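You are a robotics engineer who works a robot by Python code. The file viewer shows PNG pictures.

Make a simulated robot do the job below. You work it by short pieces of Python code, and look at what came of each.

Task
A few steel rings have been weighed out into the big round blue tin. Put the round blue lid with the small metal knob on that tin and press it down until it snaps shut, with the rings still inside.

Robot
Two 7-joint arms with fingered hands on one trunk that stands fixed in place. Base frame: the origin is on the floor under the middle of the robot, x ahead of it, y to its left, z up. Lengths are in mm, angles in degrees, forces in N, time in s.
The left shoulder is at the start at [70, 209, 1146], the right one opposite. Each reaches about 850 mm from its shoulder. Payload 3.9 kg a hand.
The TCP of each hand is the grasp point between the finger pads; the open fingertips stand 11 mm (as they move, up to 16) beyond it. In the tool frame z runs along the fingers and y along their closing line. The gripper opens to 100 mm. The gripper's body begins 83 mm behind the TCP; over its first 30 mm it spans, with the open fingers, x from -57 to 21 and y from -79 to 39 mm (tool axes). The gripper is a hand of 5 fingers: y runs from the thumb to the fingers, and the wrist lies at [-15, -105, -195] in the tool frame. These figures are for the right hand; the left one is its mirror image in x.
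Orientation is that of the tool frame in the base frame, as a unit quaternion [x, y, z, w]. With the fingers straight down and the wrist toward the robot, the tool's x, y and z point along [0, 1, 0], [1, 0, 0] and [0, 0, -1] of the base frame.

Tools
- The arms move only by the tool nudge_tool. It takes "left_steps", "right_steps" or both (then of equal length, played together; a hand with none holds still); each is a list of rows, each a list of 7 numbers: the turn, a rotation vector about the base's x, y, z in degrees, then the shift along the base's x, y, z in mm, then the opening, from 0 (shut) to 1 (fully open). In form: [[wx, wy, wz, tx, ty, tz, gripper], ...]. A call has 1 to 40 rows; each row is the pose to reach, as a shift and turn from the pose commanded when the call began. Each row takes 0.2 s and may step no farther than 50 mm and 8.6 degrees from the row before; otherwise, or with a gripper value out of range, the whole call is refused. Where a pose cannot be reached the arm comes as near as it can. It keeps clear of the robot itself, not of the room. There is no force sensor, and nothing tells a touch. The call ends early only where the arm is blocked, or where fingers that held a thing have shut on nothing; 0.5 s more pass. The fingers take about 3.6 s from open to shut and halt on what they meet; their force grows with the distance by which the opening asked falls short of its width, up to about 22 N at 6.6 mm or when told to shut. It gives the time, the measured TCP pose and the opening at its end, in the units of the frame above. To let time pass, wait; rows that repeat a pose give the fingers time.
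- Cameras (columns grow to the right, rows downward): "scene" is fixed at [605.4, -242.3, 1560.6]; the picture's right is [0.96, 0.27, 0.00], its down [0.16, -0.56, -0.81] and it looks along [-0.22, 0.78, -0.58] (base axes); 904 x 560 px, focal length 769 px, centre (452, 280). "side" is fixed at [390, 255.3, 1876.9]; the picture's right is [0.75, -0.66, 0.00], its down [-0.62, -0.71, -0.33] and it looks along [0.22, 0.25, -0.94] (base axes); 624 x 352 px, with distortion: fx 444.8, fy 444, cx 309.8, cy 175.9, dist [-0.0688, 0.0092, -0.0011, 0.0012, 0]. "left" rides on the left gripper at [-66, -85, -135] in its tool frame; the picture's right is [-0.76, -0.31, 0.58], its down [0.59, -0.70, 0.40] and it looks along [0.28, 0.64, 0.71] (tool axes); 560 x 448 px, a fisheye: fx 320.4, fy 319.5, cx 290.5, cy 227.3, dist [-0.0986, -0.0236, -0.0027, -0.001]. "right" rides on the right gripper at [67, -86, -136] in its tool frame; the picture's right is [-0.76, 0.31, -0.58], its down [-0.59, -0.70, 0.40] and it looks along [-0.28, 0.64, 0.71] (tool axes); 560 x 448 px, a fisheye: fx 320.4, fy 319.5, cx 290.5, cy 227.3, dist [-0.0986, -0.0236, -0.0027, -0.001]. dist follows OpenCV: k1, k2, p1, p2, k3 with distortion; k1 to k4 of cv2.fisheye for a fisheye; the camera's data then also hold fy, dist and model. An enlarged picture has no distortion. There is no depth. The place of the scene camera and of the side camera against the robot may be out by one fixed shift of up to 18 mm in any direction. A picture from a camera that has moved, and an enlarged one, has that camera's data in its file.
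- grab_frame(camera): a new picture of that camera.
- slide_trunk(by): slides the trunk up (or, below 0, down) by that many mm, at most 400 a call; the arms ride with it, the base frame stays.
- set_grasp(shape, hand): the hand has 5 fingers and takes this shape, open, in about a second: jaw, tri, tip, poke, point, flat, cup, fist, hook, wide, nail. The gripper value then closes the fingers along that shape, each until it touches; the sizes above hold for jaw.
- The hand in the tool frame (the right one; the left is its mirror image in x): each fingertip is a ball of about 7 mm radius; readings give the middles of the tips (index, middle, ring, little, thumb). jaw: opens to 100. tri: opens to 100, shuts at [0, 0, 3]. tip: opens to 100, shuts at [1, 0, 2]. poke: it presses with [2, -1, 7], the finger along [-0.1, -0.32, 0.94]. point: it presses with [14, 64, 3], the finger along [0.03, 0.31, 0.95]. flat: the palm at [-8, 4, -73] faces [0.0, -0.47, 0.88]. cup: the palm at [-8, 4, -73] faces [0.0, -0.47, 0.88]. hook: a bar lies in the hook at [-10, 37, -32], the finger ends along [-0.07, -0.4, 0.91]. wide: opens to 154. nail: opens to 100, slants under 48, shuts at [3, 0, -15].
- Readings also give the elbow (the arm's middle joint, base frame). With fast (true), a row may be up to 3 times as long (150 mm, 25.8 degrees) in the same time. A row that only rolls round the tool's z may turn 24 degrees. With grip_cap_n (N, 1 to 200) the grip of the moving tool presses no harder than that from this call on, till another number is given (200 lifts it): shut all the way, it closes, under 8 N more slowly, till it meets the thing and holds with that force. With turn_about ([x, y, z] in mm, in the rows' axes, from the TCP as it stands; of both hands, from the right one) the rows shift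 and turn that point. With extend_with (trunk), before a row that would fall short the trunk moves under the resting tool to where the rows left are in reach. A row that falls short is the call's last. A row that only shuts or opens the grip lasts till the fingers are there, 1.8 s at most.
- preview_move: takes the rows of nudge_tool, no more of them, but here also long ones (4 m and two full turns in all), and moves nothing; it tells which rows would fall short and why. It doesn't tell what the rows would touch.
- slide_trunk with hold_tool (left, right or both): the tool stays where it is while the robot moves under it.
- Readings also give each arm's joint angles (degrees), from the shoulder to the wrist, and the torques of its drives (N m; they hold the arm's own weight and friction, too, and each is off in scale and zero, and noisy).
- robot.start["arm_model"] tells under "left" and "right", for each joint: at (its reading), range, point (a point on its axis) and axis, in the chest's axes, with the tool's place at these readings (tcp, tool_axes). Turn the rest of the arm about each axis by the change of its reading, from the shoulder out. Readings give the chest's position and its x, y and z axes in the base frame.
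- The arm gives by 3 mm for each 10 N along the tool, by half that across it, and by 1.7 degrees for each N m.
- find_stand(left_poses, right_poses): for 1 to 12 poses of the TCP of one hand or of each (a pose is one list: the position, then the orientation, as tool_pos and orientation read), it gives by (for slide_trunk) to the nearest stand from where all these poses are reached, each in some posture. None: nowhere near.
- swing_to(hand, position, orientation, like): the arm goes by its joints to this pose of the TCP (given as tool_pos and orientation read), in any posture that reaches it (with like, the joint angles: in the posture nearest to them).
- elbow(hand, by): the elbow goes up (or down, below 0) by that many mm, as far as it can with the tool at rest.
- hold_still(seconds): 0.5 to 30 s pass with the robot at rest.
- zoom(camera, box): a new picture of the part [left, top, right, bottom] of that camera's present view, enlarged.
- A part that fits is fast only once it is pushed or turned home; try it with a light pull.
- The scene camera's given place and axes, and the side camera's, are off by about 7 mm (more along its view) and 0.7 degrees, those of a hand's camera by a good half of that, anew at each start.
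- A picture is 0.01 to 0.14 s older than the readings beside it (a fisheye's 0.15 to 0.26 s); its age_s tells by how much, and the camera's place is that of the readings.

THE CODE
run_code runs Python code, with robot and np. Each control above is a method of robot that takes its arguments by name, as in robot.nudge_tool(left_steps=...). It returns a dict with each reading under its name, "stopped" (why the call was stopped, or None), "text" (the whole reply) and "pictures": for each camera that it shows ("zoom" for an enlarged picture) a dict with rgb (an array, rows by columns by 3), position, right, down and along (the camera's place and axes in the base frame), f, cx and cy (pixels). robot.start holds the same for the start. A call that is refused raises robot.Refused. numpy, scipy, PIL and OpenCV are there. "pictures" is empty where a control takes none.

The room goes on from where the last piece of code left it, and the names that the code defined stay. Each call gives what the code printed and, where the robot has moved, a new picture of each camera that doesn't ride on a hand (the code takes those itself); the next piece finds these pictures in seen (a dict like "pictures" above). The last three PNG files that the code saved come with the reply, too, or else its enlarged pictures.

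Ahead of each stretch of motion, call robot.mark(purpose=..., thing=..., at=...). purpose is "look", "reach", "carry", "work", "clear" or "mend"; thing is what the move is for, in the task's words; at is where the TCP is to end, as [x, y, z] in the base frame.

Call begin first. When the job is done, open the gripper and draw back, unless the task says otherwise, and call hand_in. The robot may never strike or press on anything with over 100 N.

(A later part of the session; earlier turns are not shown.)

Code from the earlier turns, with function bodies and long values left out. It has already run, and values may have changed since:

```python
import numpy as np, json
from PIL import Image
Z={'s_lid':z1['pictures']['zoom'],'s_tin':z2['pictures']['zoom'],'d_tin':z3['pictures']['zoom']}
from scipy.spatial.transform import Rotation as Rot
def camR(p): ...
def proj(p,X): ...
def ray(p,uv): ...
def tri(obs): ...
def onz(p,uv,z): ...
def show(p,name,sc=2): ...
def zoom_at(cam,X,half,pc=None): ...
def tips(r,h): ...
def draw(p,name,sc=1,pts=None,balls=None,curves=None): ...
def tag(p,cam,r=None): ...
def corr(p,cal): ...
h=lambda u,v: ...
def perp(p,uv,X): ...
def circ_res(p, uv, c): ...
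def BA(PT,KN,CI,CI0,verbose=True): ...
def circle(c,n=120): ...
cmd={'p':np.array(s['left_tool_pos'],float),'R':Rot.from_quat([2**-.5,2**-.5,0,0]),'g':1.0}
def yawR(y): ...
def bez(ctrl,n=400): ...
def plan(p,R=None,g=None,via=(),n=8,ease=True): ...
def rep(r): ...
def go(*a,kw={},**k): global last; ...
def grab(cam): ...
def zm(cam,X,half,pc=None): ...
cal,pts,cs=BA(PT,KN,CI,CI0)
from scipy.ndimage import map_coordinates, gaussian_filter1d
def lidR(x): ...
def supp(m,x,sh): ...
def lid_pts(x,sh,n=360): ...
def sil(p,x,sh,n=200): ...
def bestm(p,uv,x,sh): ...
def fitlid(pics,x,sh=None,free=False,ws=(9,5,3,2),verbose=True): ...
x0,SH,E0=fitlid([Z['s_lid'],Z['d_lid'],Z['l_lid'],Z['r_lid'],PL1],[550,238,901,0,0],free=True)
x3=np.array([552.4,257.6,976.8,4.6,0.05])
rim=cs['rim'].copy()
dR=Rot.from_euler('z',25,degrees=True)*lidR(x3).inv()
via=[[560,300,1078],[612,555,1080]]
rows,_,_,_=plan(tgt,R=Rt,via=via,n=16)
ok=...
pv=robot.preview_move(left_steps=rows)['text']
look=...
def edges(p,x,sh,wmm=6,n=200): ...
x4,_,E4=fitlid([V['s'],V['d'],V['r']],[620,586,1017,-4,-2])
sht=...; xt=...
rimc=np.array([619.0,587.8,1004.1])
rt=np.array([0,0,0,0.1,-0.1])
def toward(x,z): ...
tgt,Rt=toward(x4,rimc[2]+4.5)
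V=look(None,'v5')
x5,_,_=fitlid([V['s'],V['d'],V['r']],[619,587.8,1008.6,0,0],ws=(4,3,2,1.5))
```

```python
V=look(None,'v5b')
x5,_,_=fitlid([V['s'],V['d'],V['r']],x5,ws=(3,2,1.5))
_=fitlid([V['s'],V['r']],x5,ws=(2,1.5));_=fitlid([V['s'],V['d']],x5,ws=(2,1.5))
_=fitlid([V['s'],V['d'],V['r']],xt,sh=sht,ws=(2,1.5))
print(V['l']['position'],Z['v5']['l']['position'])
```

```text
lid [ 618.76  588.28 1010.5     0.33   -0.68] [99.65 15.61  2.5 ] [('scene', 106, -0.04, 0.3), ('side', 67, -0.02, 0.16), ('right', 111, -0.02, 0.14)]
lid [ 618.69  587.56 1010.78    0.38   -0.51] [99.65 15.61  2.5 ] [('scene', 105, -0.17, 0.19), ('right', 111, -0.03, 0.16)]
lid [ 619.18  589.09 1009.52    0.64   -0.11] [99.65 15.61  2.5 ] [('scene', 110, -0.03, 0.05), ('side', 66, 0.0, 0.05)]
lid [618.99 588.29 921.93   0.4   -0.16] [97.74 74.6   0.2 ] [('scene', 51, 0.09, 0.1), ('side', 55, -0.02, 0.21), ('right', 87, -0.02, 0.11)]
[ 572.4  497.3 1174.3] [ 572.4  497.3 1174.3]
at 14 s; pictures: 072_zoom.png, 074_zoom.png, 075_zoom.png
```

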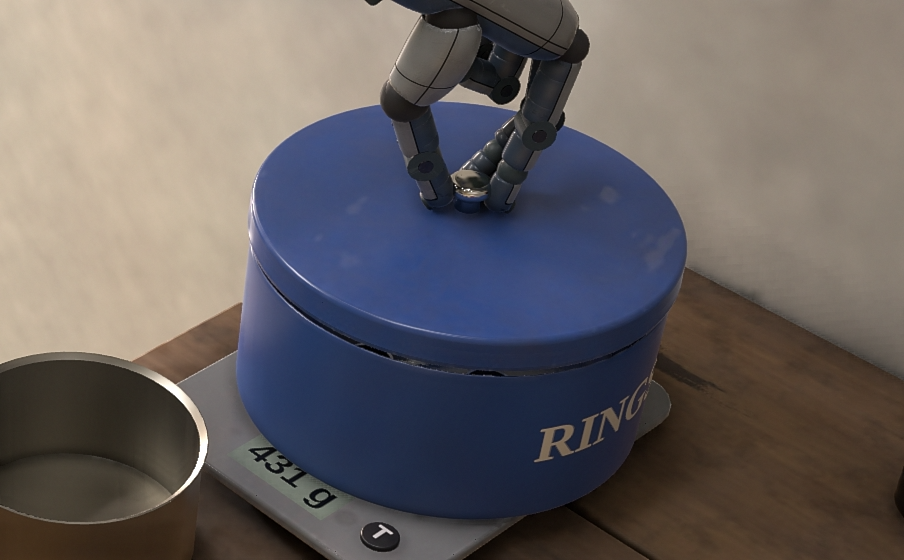

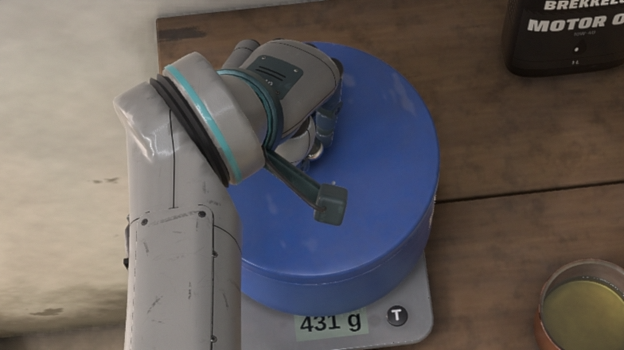

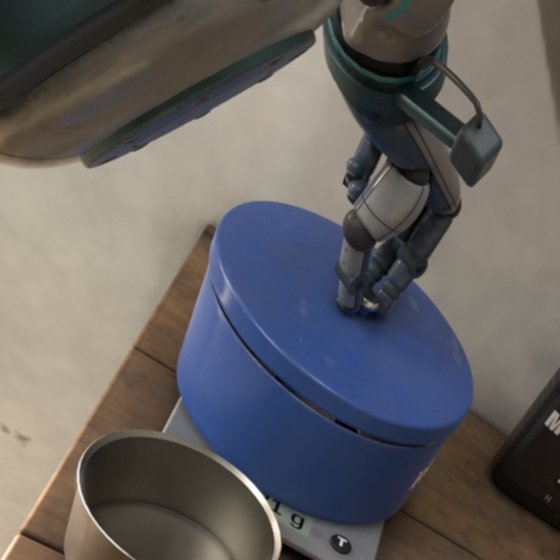

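```python
x5=np.array([619.1,588.85,1009.7,0.55,-0.2])
tgt,Rt=toward(x5,rimc[2]-5.5)
r=go(tgt,R=Rt,n=6)
def meas(tagn,xg):
    global V
    V=look(None,tagn)
    x,_,_=fitlid([V['s'],V['d'],V['r']],xg,ws=(6,3,2,1.5))
    fitlid([V['s'],V['d']],x,ws=(2,1.5)); print('tin'); fitlid([V['s'],V['d'],V['r']],xt,sh=np.array([97.74,60,0.2]),ws=(3,2,1.5))
    show(V['d'],'a.png',2);show(V['r'],'b.png',2);show(V['s'],'c.png',1.5)
    return x
x6=meas('v6',[619,587.8,r['left_tool_pos'][2]-26,0,0])
```

```text
t 14.9 stopped None cmd [ 619.59  590.29 1026.19] pos [618.3, 589.6, 1024.8] rot err [-0.44  0.25 -0.15] w 10.5
 tips [[-8.4, 11.7, 3.3], [10.3, 5.1, 2.6], [23.9, -19.0, -55.0], [32.2, -17.0, -63.4], [0.0, -16.0, 1.9]]
 q [123.7, 16.3, -50.4, 55.9, -137.9, 54.6, 127.1] tau [17.47, -5.72, -3.97, -7.72, 0.45, -0.42, 0.04] elbow [306.4, 312.8, 1280.8] chest [-0.5, 0.3, 1145.8] right [353.5, 101.5, 1215.1]
lid [618.16 587.08 998.06  -1.23  -0.44] [99.65 15.61  2.5 ] [('scene', 82, -0.24, 0.24), ('side', 65, -0.01, 0.02), ('right', 92, 0.16, 0.27)]
lid [618.49 587.59 997.34  -1.14   0.09] [99.65 15.61  2.5 ] [('scene', 85, -0.03, 0.06), ('side', 64, 0.03, 0.03)]
tin
lid [618.92 588.27 921.69   0.26  -0.02] [97.74 60.    0.2 ] [('scene', 57, 0.07, 0.07), ('side', 56, -0.02, 0.24), ('right', 83, -0.05, 0.11)]
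at 15 s; pictures: scene, side, a.png, b.png, c.png
```

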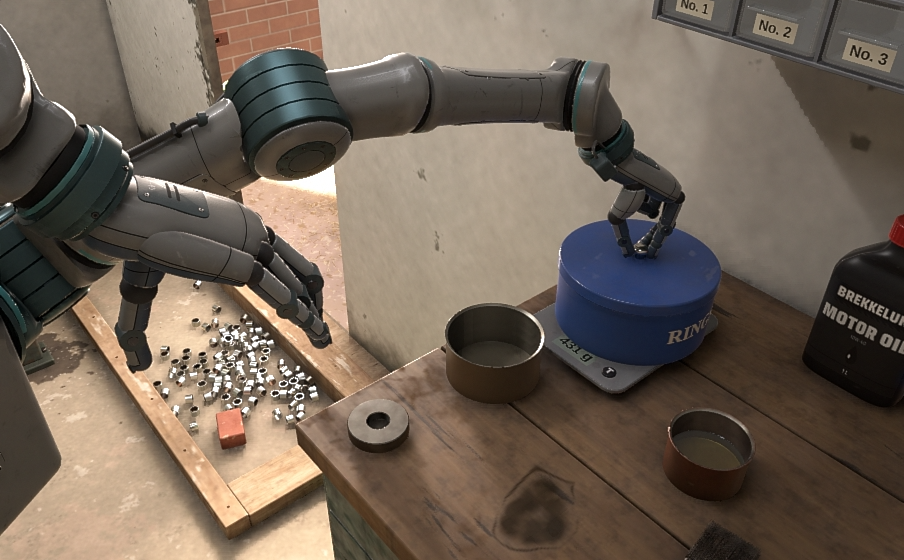

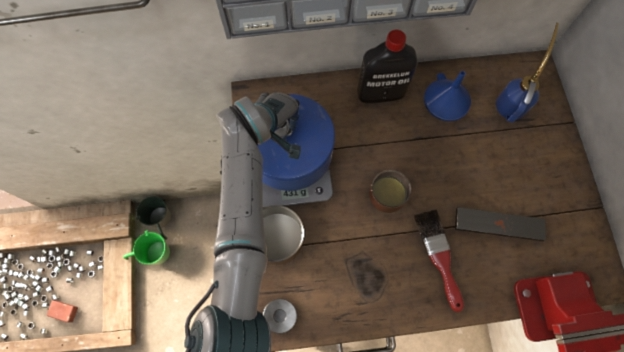

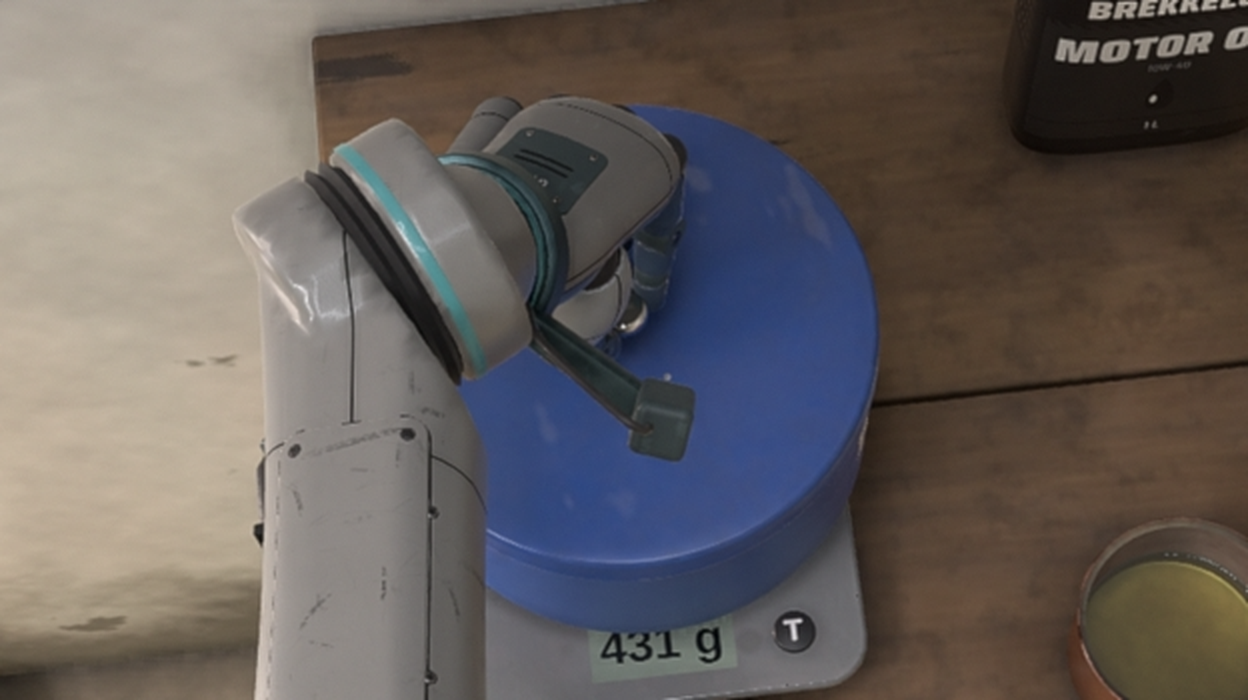

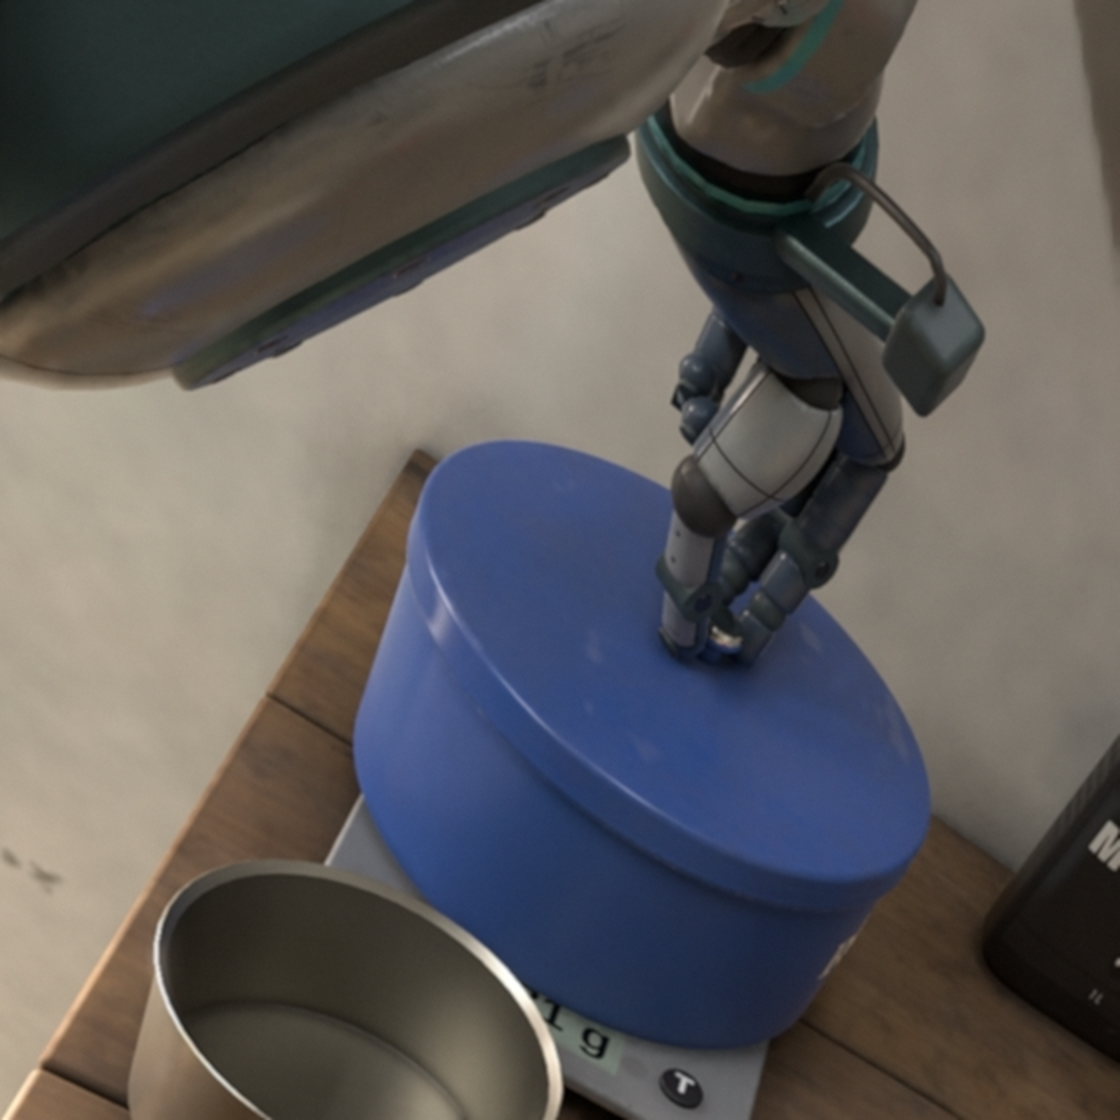

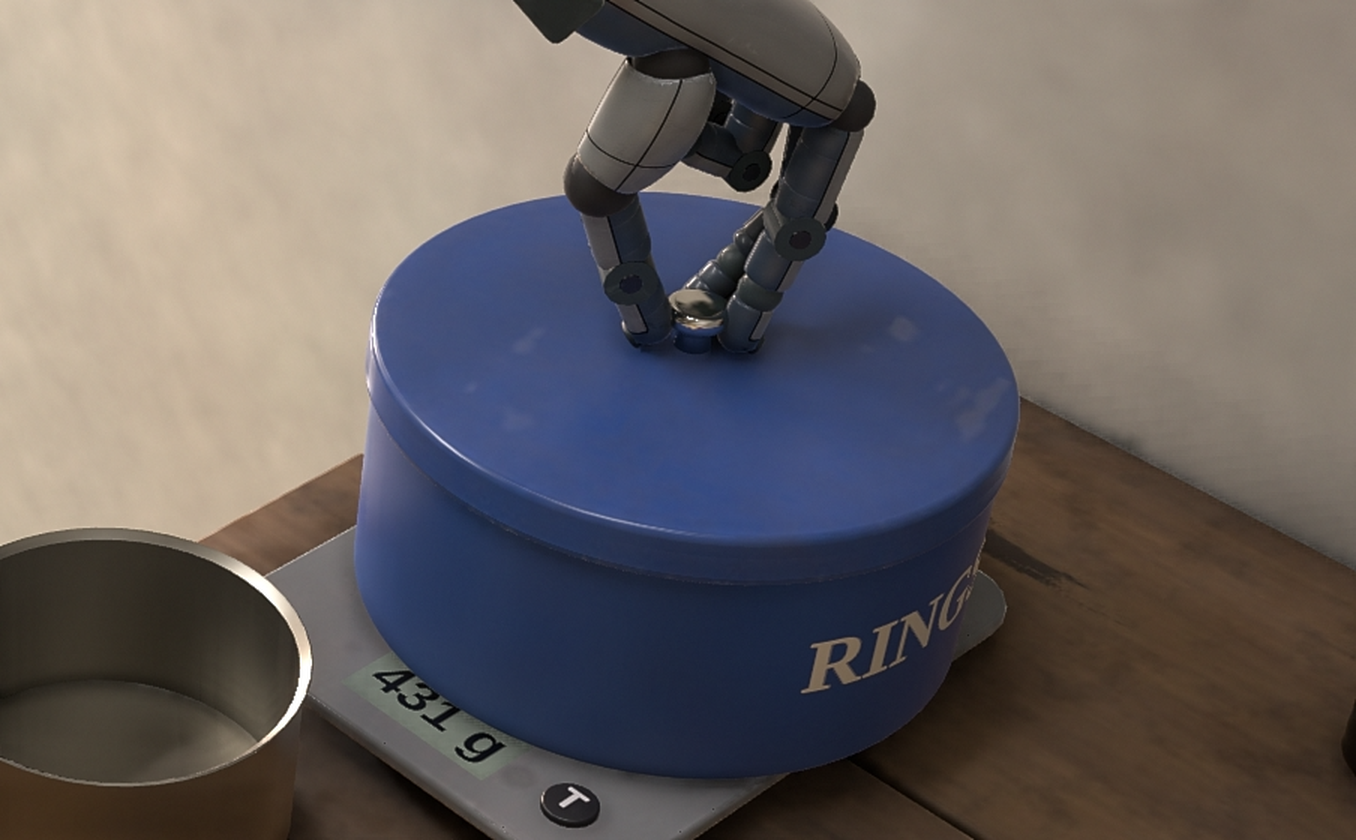

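```python
tgt=cmd['p']+[0.5,0.2,-17]
robot.mark(purpose='work',thing='press the round blue lid down on the tin until it snaps shut',at=[float(v) for v in tgt])
r=go(tgt,R=Rot.from_rotvec([0.7,0,0],degrees=True)*cmd['R'],n=8)
x7=meas('v7',[619,587.8,r['left_tool_pos'][2]-26,0,0])
```

```text
t 16.9 stopped None cmd [ 620.09  590.49 1009.19] pos [620.1, 589.9, 1017.7] rot err [ 0.55  0.12 -0.25] w 10.7
 tips [[-8.6, 10.6, 3.3], [8.1, 5.5, 2.9], [23.9, -19.0, -55.0], [32.2, -17.0, -63.4], [1.4, -16.1, 2.6]]
 q [122.9, 15.9, -50.1, 56.6, -136.4, 52.2, 126.7] tau [9.07, -3.33, -0.76, -2.59, 0.0, 0.72, 0.13] elbow [310.4, 308.7, 1276.1] chest [-1.9, -1.5, 1144.9] right [348.9, 99.6, 1215.6]
lid [618.6  586.89 992.01  -0.28  -0.55] [99.65 15.61  2.5 ] [('scene', 83, -0.31, 0.32), ('side', 69, -0.03, 0.04), ('right', 92, 0.17, 0.22)]
lid [619.04 587.71 990.95  -0.13   0.14] [99.65 15.61  2.5 ] [('scene', 85, -0.03, 0.06), ('side', 67, 0.03, 0.04)]
tin
lid [619.08 587.71 924.16   1.43  -0.3 ] [97.74 60.    0.2 ] [('scene', 57, 0.22, 0.24), ('side', 57, -0.0, 0.21), ('right', 83, -0.28, 0.38)]
at 17 s; pictures: scene, side, a.png, b.png, c.png
```

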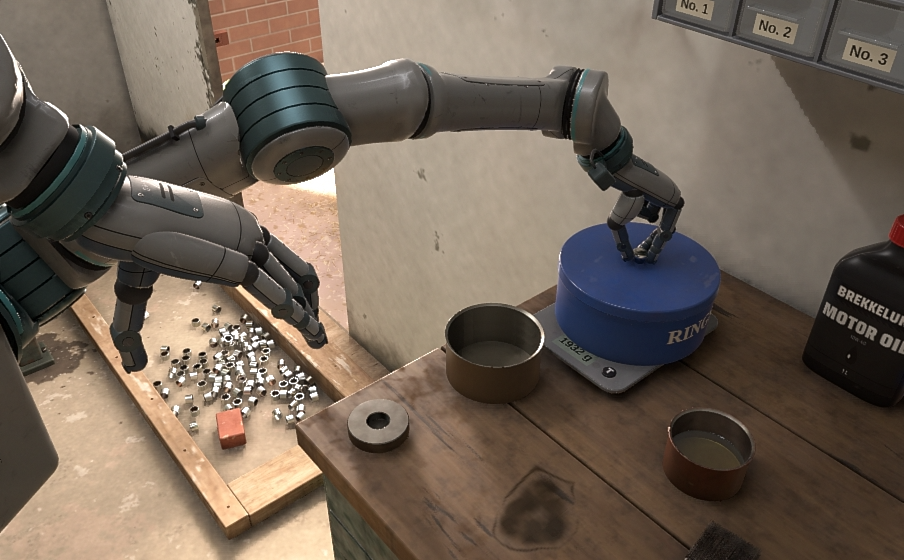

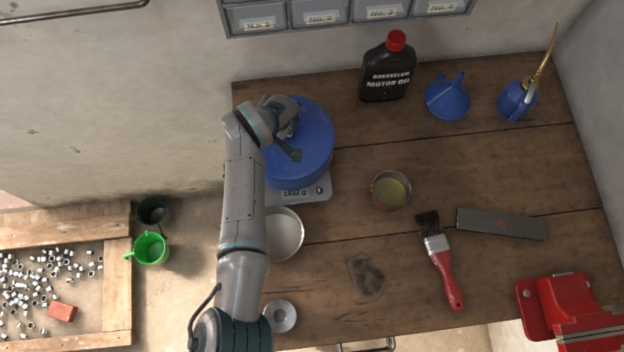

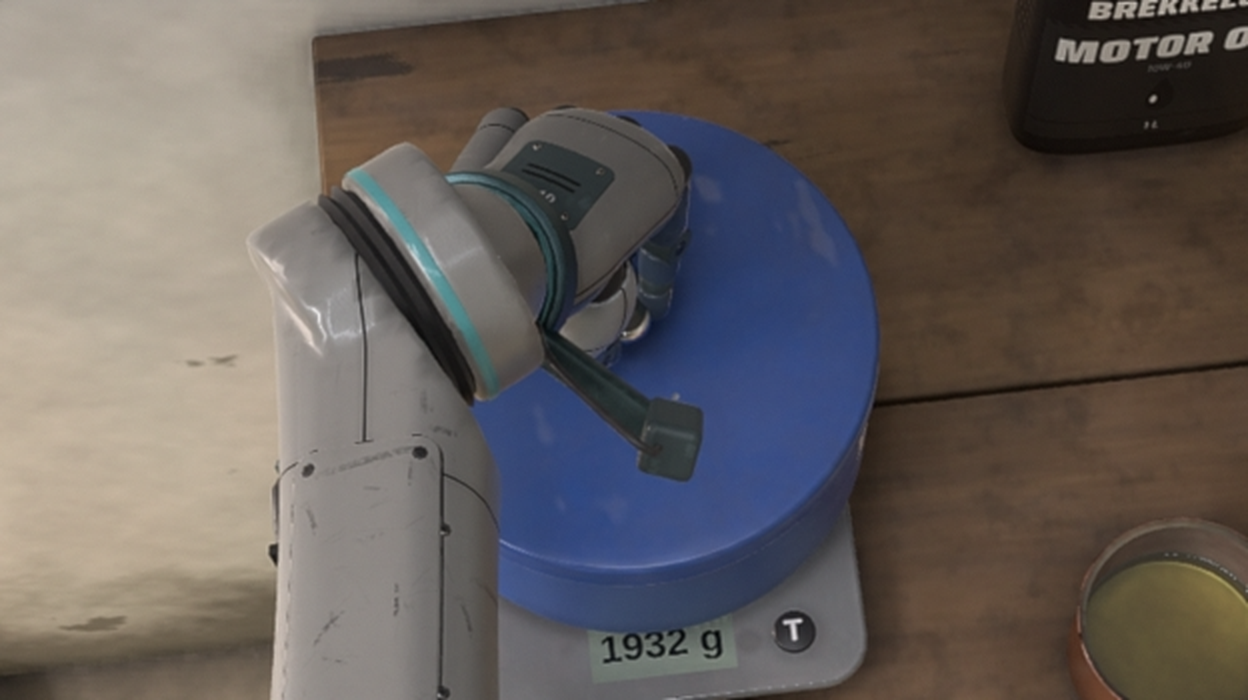

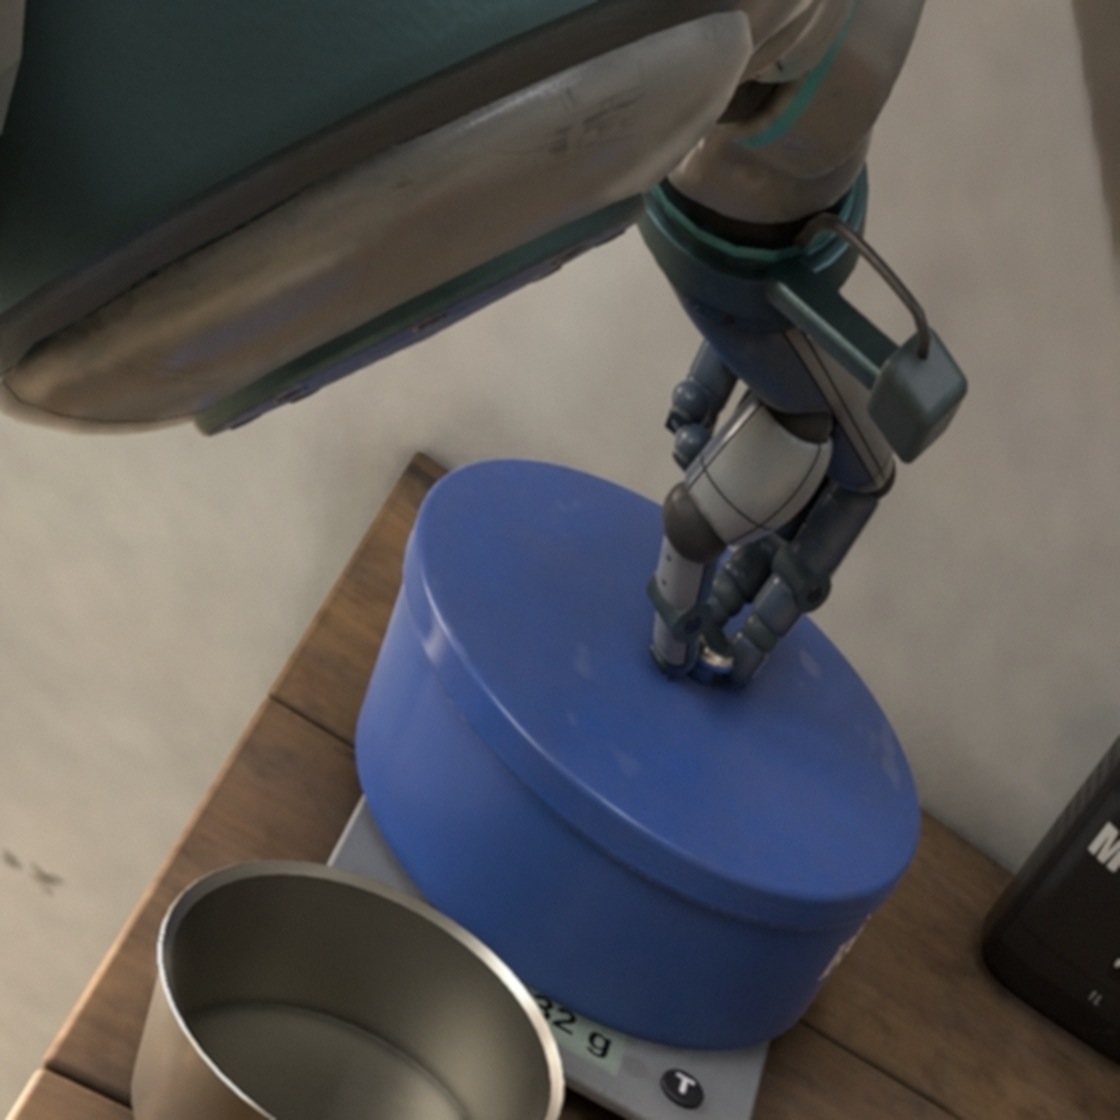

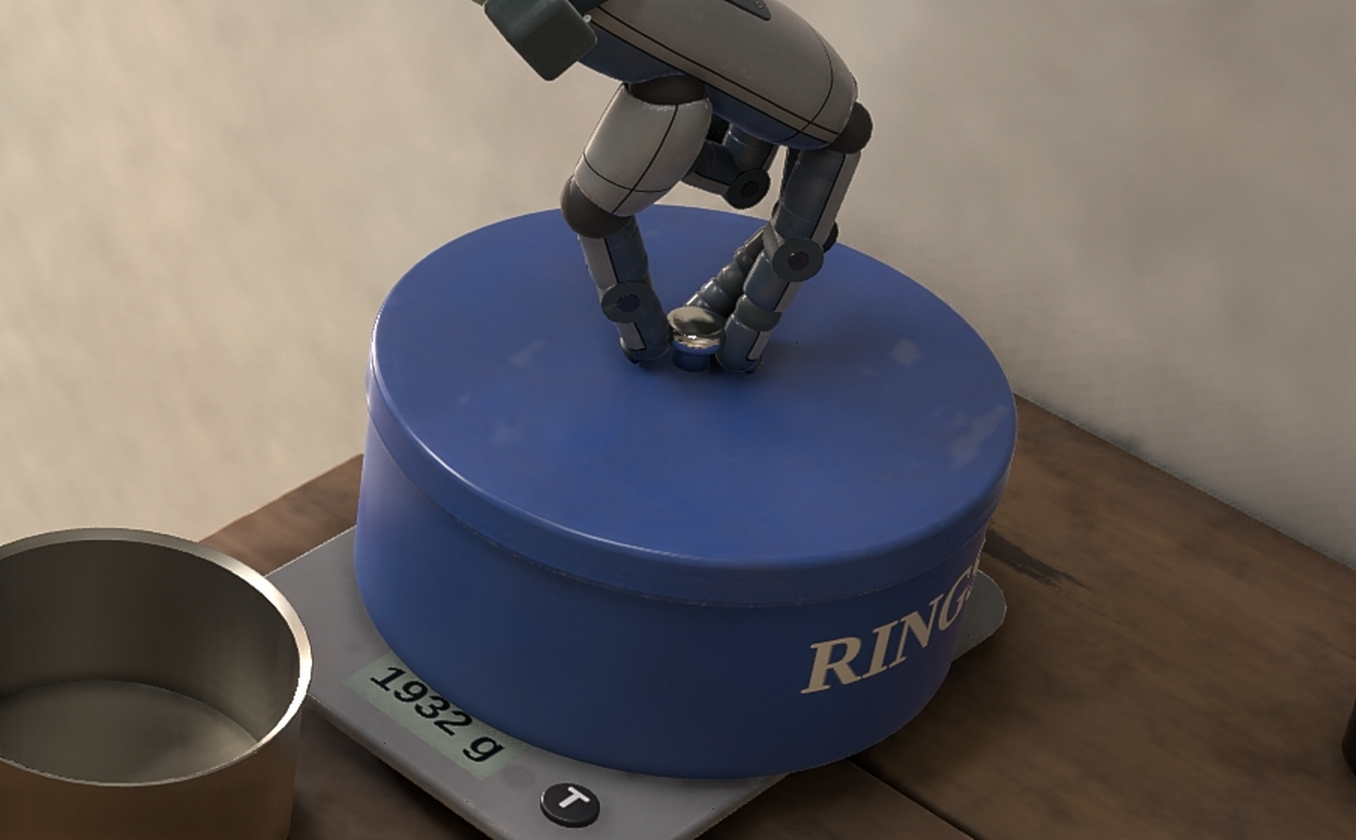

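```python
tgt=cmd['p']+[0,0,-11]
robot.mark(purpose='work',thing='press the round blue lid down on the tin until it snaps shut',at=[620,590,1016])
r=go(tgt,n=6)
x8=meas('v8',[619,587.8,991,0,0])
```

```text
t 18.2 stopped None cmd [620.09 590.49 998.19] pos [620.2, 587.2, 1018.1] rot err [ 0.37 -0.58 -0.31] w 10.7
 tips [[-8.0, 12.5, 3.1], [13.3, 3.9, 1.9], [23.9, -19.0, -55.0], [32.2, -17.0, -63.4], [1.3, -15.2, 1.2]]
 q [123.4, 16.4, -48.6, 57.1, -136.9, 50.9, 126.7] tau [1.13, -0.91, 1.38, 3.41, -1.08, 0.89, -0.18] elbow [308.0, 312.1, 1279.7] chest [-4.6, -3.4, 1146.9] right [347.7, 98.5, 1216.8]
lid [619.6  588.15 990.04   0.35   0.68] [99.65 15.61  2.5 ] [('scene', 85, 0.1, 0.25), ('side', 72, -0.01, 0.03), ('right', 92, -0.72, 0.91)]
lid [619.11 587.76 990.87  -0.05   0.2 ] [99.65 15.61  2.5 ] [('scene', 84, -0.03, 0.07), ('side', 73, -0.01, 0.15)]
tin
lid [620.02 587.48 918.8   -1.66  -0.11] [97.74 60.    0.2 ] [('scene', 55, 0.01, 0.11), ('side', 57, 0.02, 0.19), ('right', 83, 0.14, 0.67)]
at 18 s; pictures: scene, side, a.png, b.png, c.png
```

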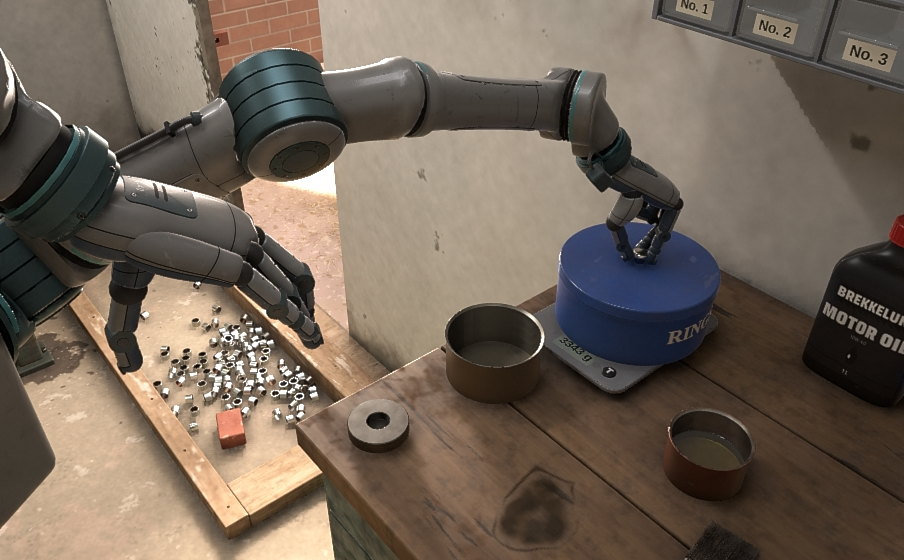

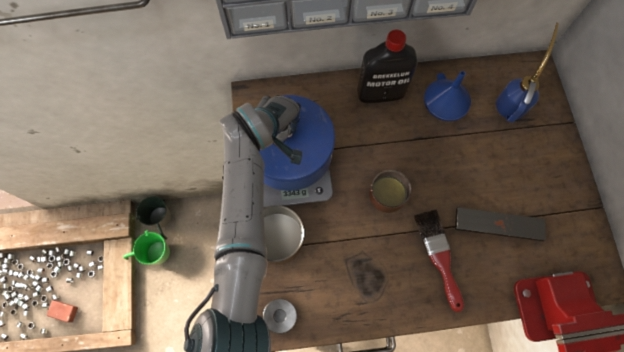

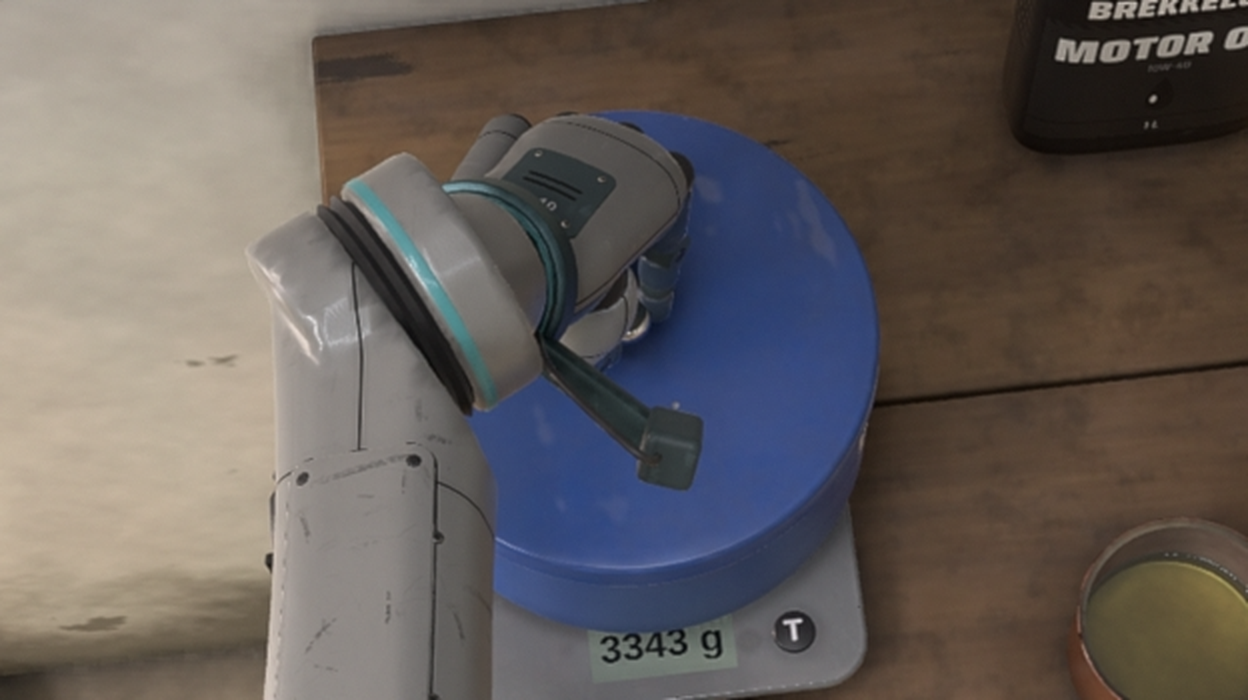

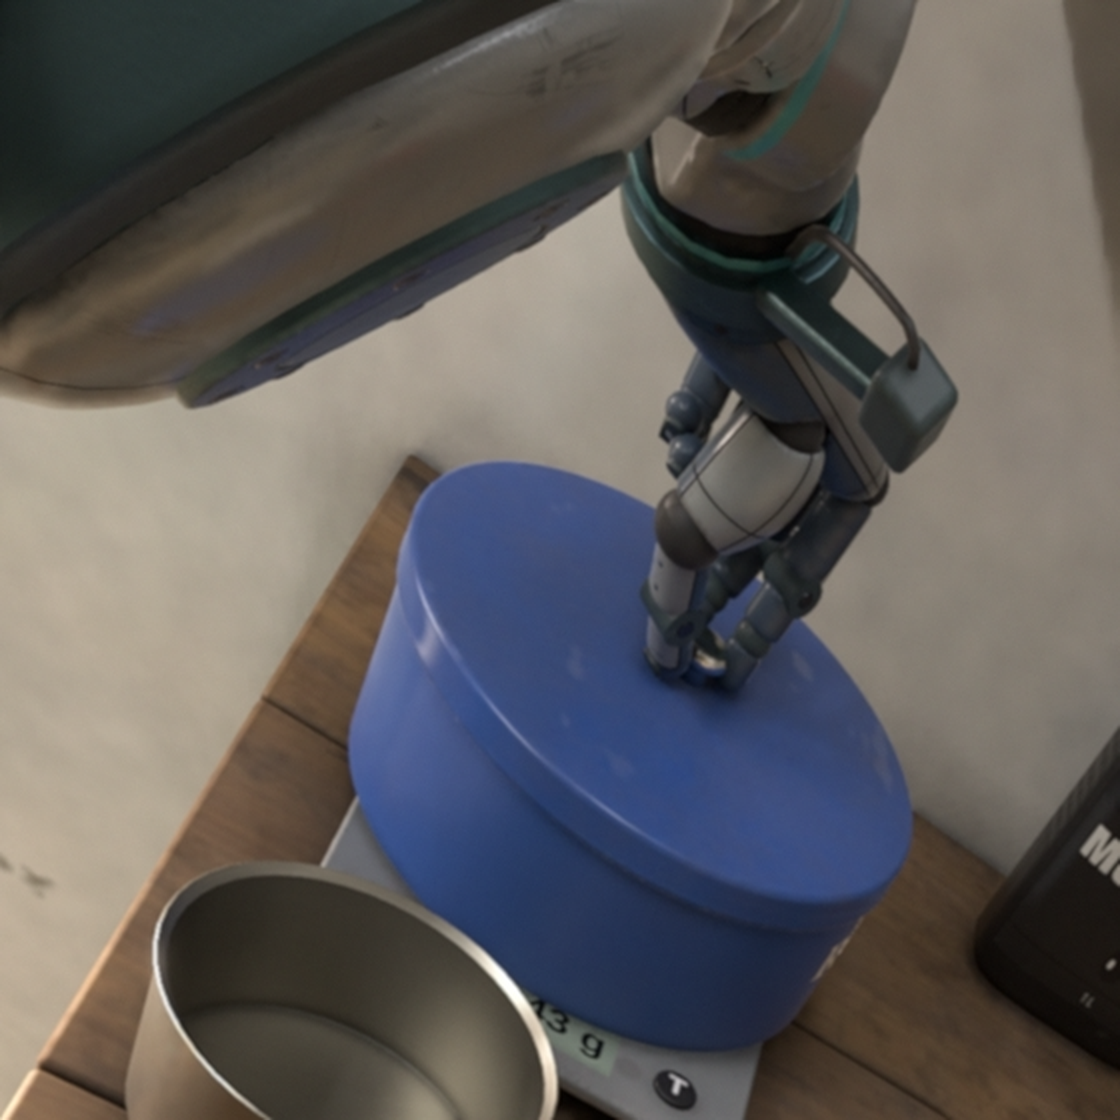

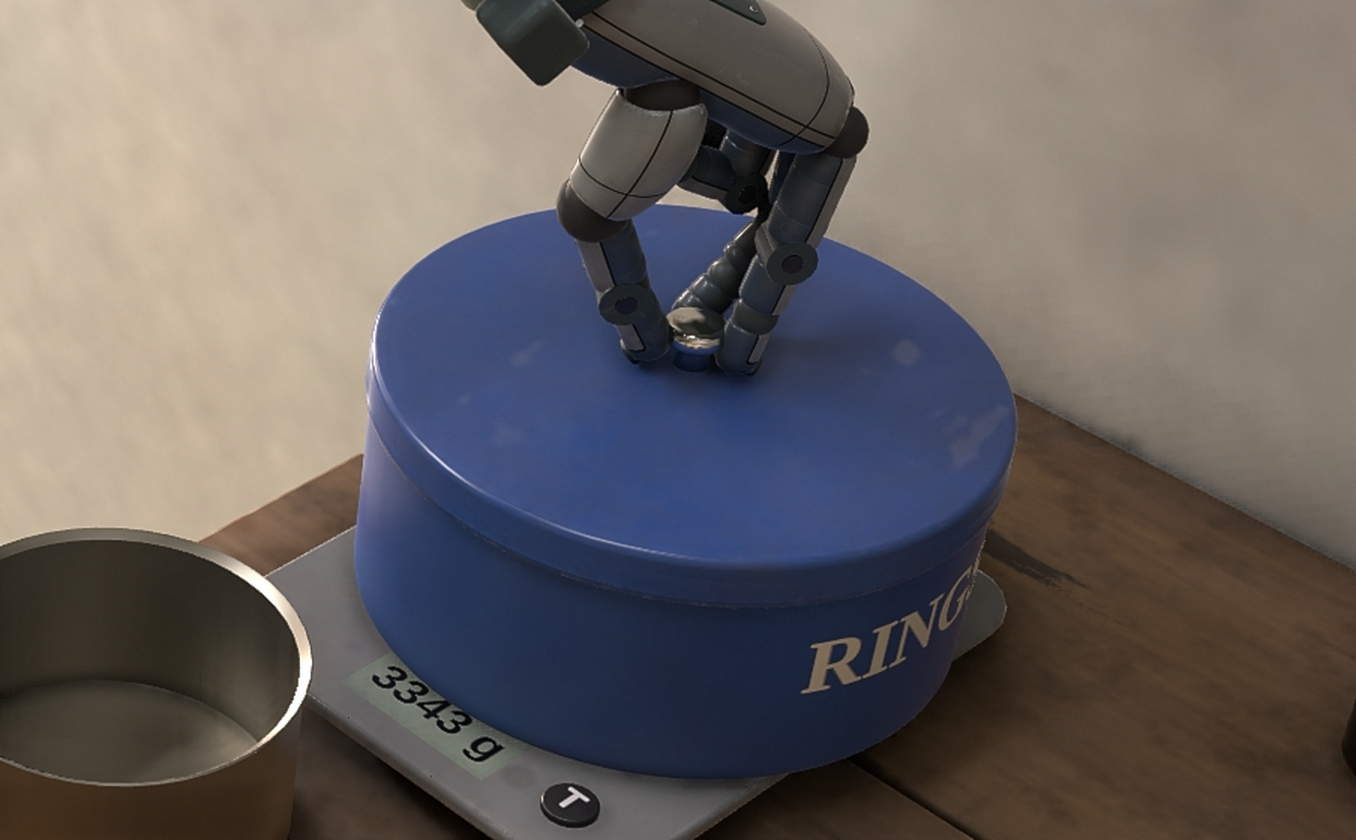

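```python
tgt=np.r_[cmd['p'][:2],1023.0]
robot.mark(purpose='work',thing='try the round blue lid with a light pull',at=[float(v) for v in tgt])
r=go(tgt,n=8)
x9=meas('v9',[619,587.8,992,0,0])
```

```text
t 20.2 stopped None cmd [ 620.09  590.49 1023.  ] pos [620.1, 590.3, 1022.3] rot err [-0.24 -0.05 -0.05] w 9.6
 tips [[-8.0, 12.5, 3.1], [10.8, 3.6, 0.4], [23.9, -19.0, -55.0], [32.2, -17.0, -63.4], [0.2, -15.0, 0.8]]
 q [123.7, 16.0, -49.9, 56.7, -137.5, 53.0, 127.0] tau [16.89, -5.74, -4.05, -7.6, 0.26, -0.31, 0.09] elbow [306.7, 312.9, 1280.5] chest [-0.1, 0.3, 1145.5] right [351.9, 101.4, 1215.7]
lid [618.74 589.21 996.83   2.12   0.84] [99.65 15.61  2.5 ] [('scene', 81, -0.43, 0.48), ('side', 72, -0.05, 0.17), ('right', 96, 0.14, 0.43)]
lid [619.42 590.1  995.5    2.51   1.8 ] [99.65 15.61  2.5 ] [('scene', 87, -0.05, 0.06), ('side', 70, 0.02, 0.15)]
tin
lid [620.83 586.56 925.04   0.25  -0.46] [97.74 60.    0.2 ] [('scene', 53, 0.08, 0.09), ('side', 61, -1.06, 1.47), ('right', 84, -0.01, 0.08)]
at 20 s; pictures: scene, side, a.png, b.png, c.png
```

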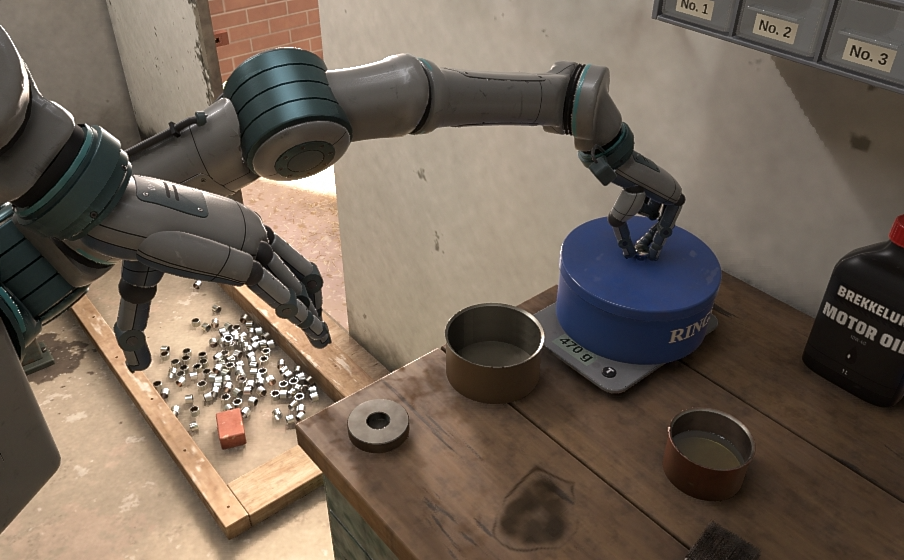

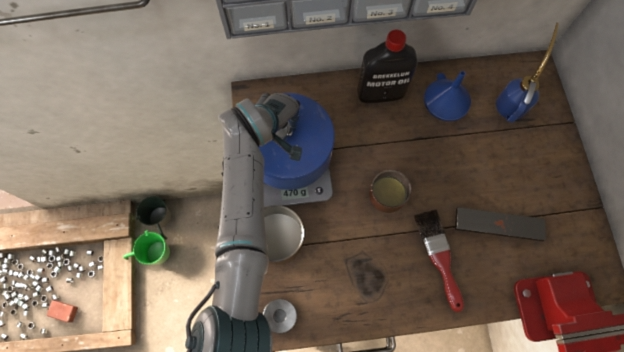

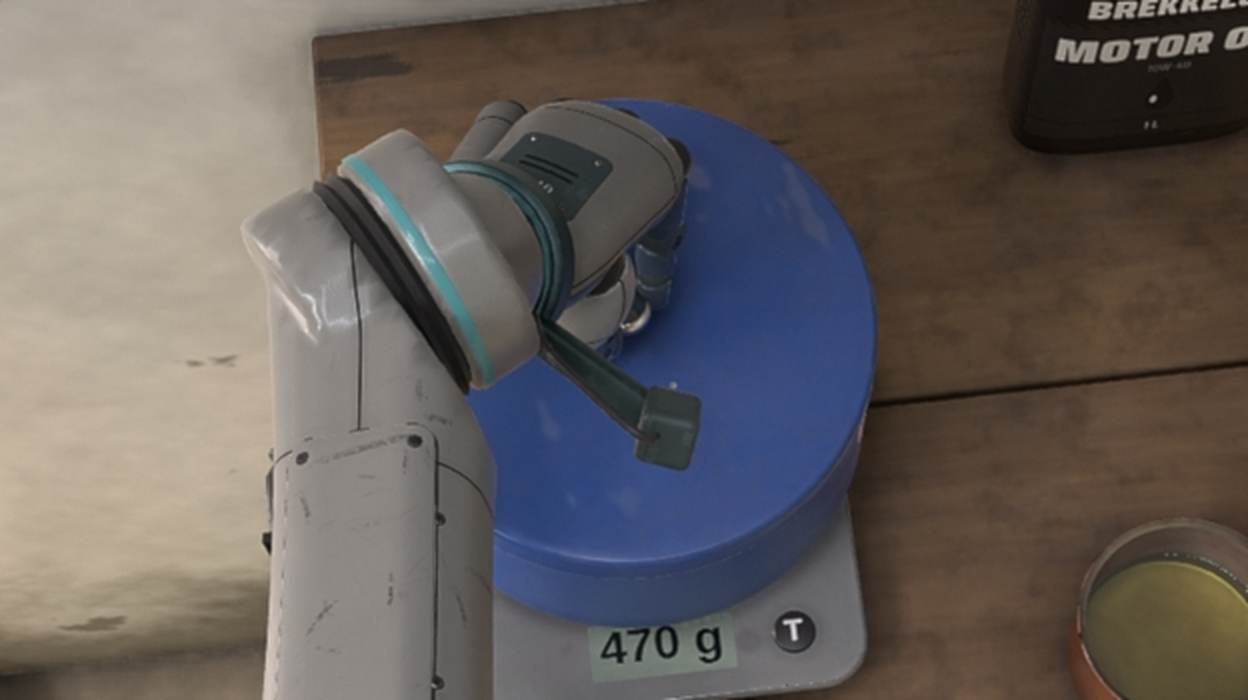

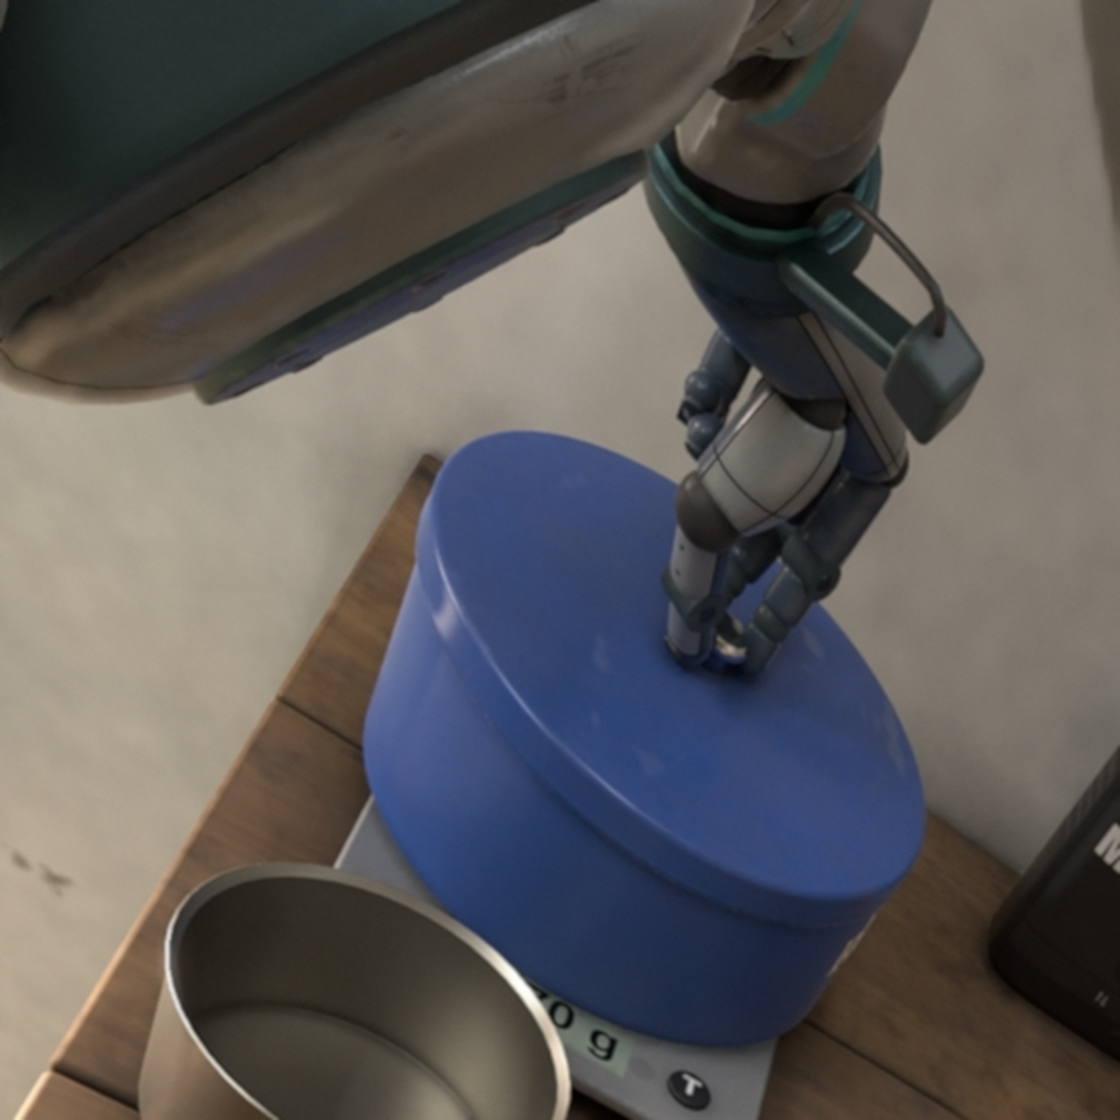

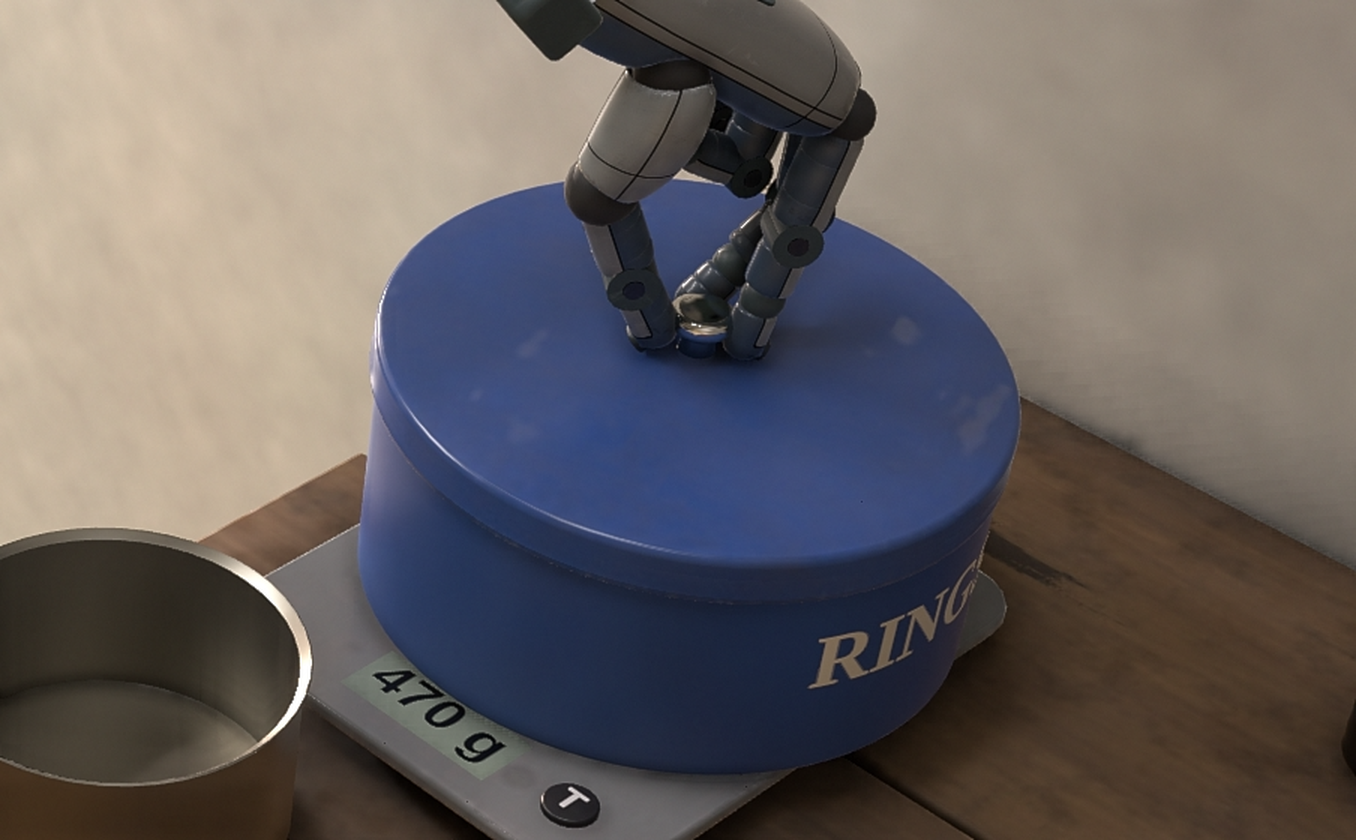

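```python
shb=np.array([97.74,60,0.2])
for k_ in ['v4','v6','v7','v8','v9']:
    print(k_,end=' '); fitlid([Z[k_]['s'],Z[k_]['d']],xt,sh=shb,ws=(4,3,2,1.5))
V=look(None,'v9b'); fitlid([V['s'],V['d']],xt,sh=shb,ws=(4,3,2,1.5)); fitlid([V['s'],V['d']],x9,ws=(4,3,2,1.5))
a=Z['v8']['s']['rgb'].astype(int);b=V['s']['rgb'].astype(int)
Image.fromarray(np.clip(128+3*(b-a),0,255).astype(np.uint8)).resize((1356,840)).save('a.png')
show(V['l'],'b.png',2); show(V['d'],'c.png',2)
```

```text
v4 lid [619.46 588.09 921.    -0.45  -0.7 ] [97.74 60.    0.2 ] [('scene', 56, 0.04, 0.15), ('side', 51, -0.01, 0.02)]
v6 lid [618.71 588.36 924.23   1.81  -0.42] [97.74 60.    0.2 ] [('scene', 53, 0.03, 0.12), ('side', 56, -0.01, 0.23)]
v7 lid [618.62 588.35 923.78   1.68  -0.07] [97.74 60.    0.2 ] [('scene', 60, 0.05, 0.12), ('side', 57, -0.03, 0.24)]
v8 lid [618.61 588.13 925.39   2.66  -0.06] [97.74 60.    0.2 ] [('scene', 56, 0.09, 0.2), ('side', 59, -0.03, 0.21)]
v9 lid [619.49 590.6  925.66   2.7   -0.4 ] [97.74 60.    0.2 ] [('scene', 52, 0.03, 0.13), ('side', 57, 0.0, 0.21)]
lid [619.54 590.55 925.19   2.42  -0.32] [97.74 60.    0.2 ] [('scene', 55, 0.02, 0.1), ('side', 58, -0.01, 0.22)]
lid [619.42 590.16 995.5    2.48   1.8 ] [99.65 15.61  2.5 ] [('scene', 86, -0.05, 0.06), ('side', 70, 0.02, 0.1)]
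at 20 s; pictures: a.png, b.png, c.png
```

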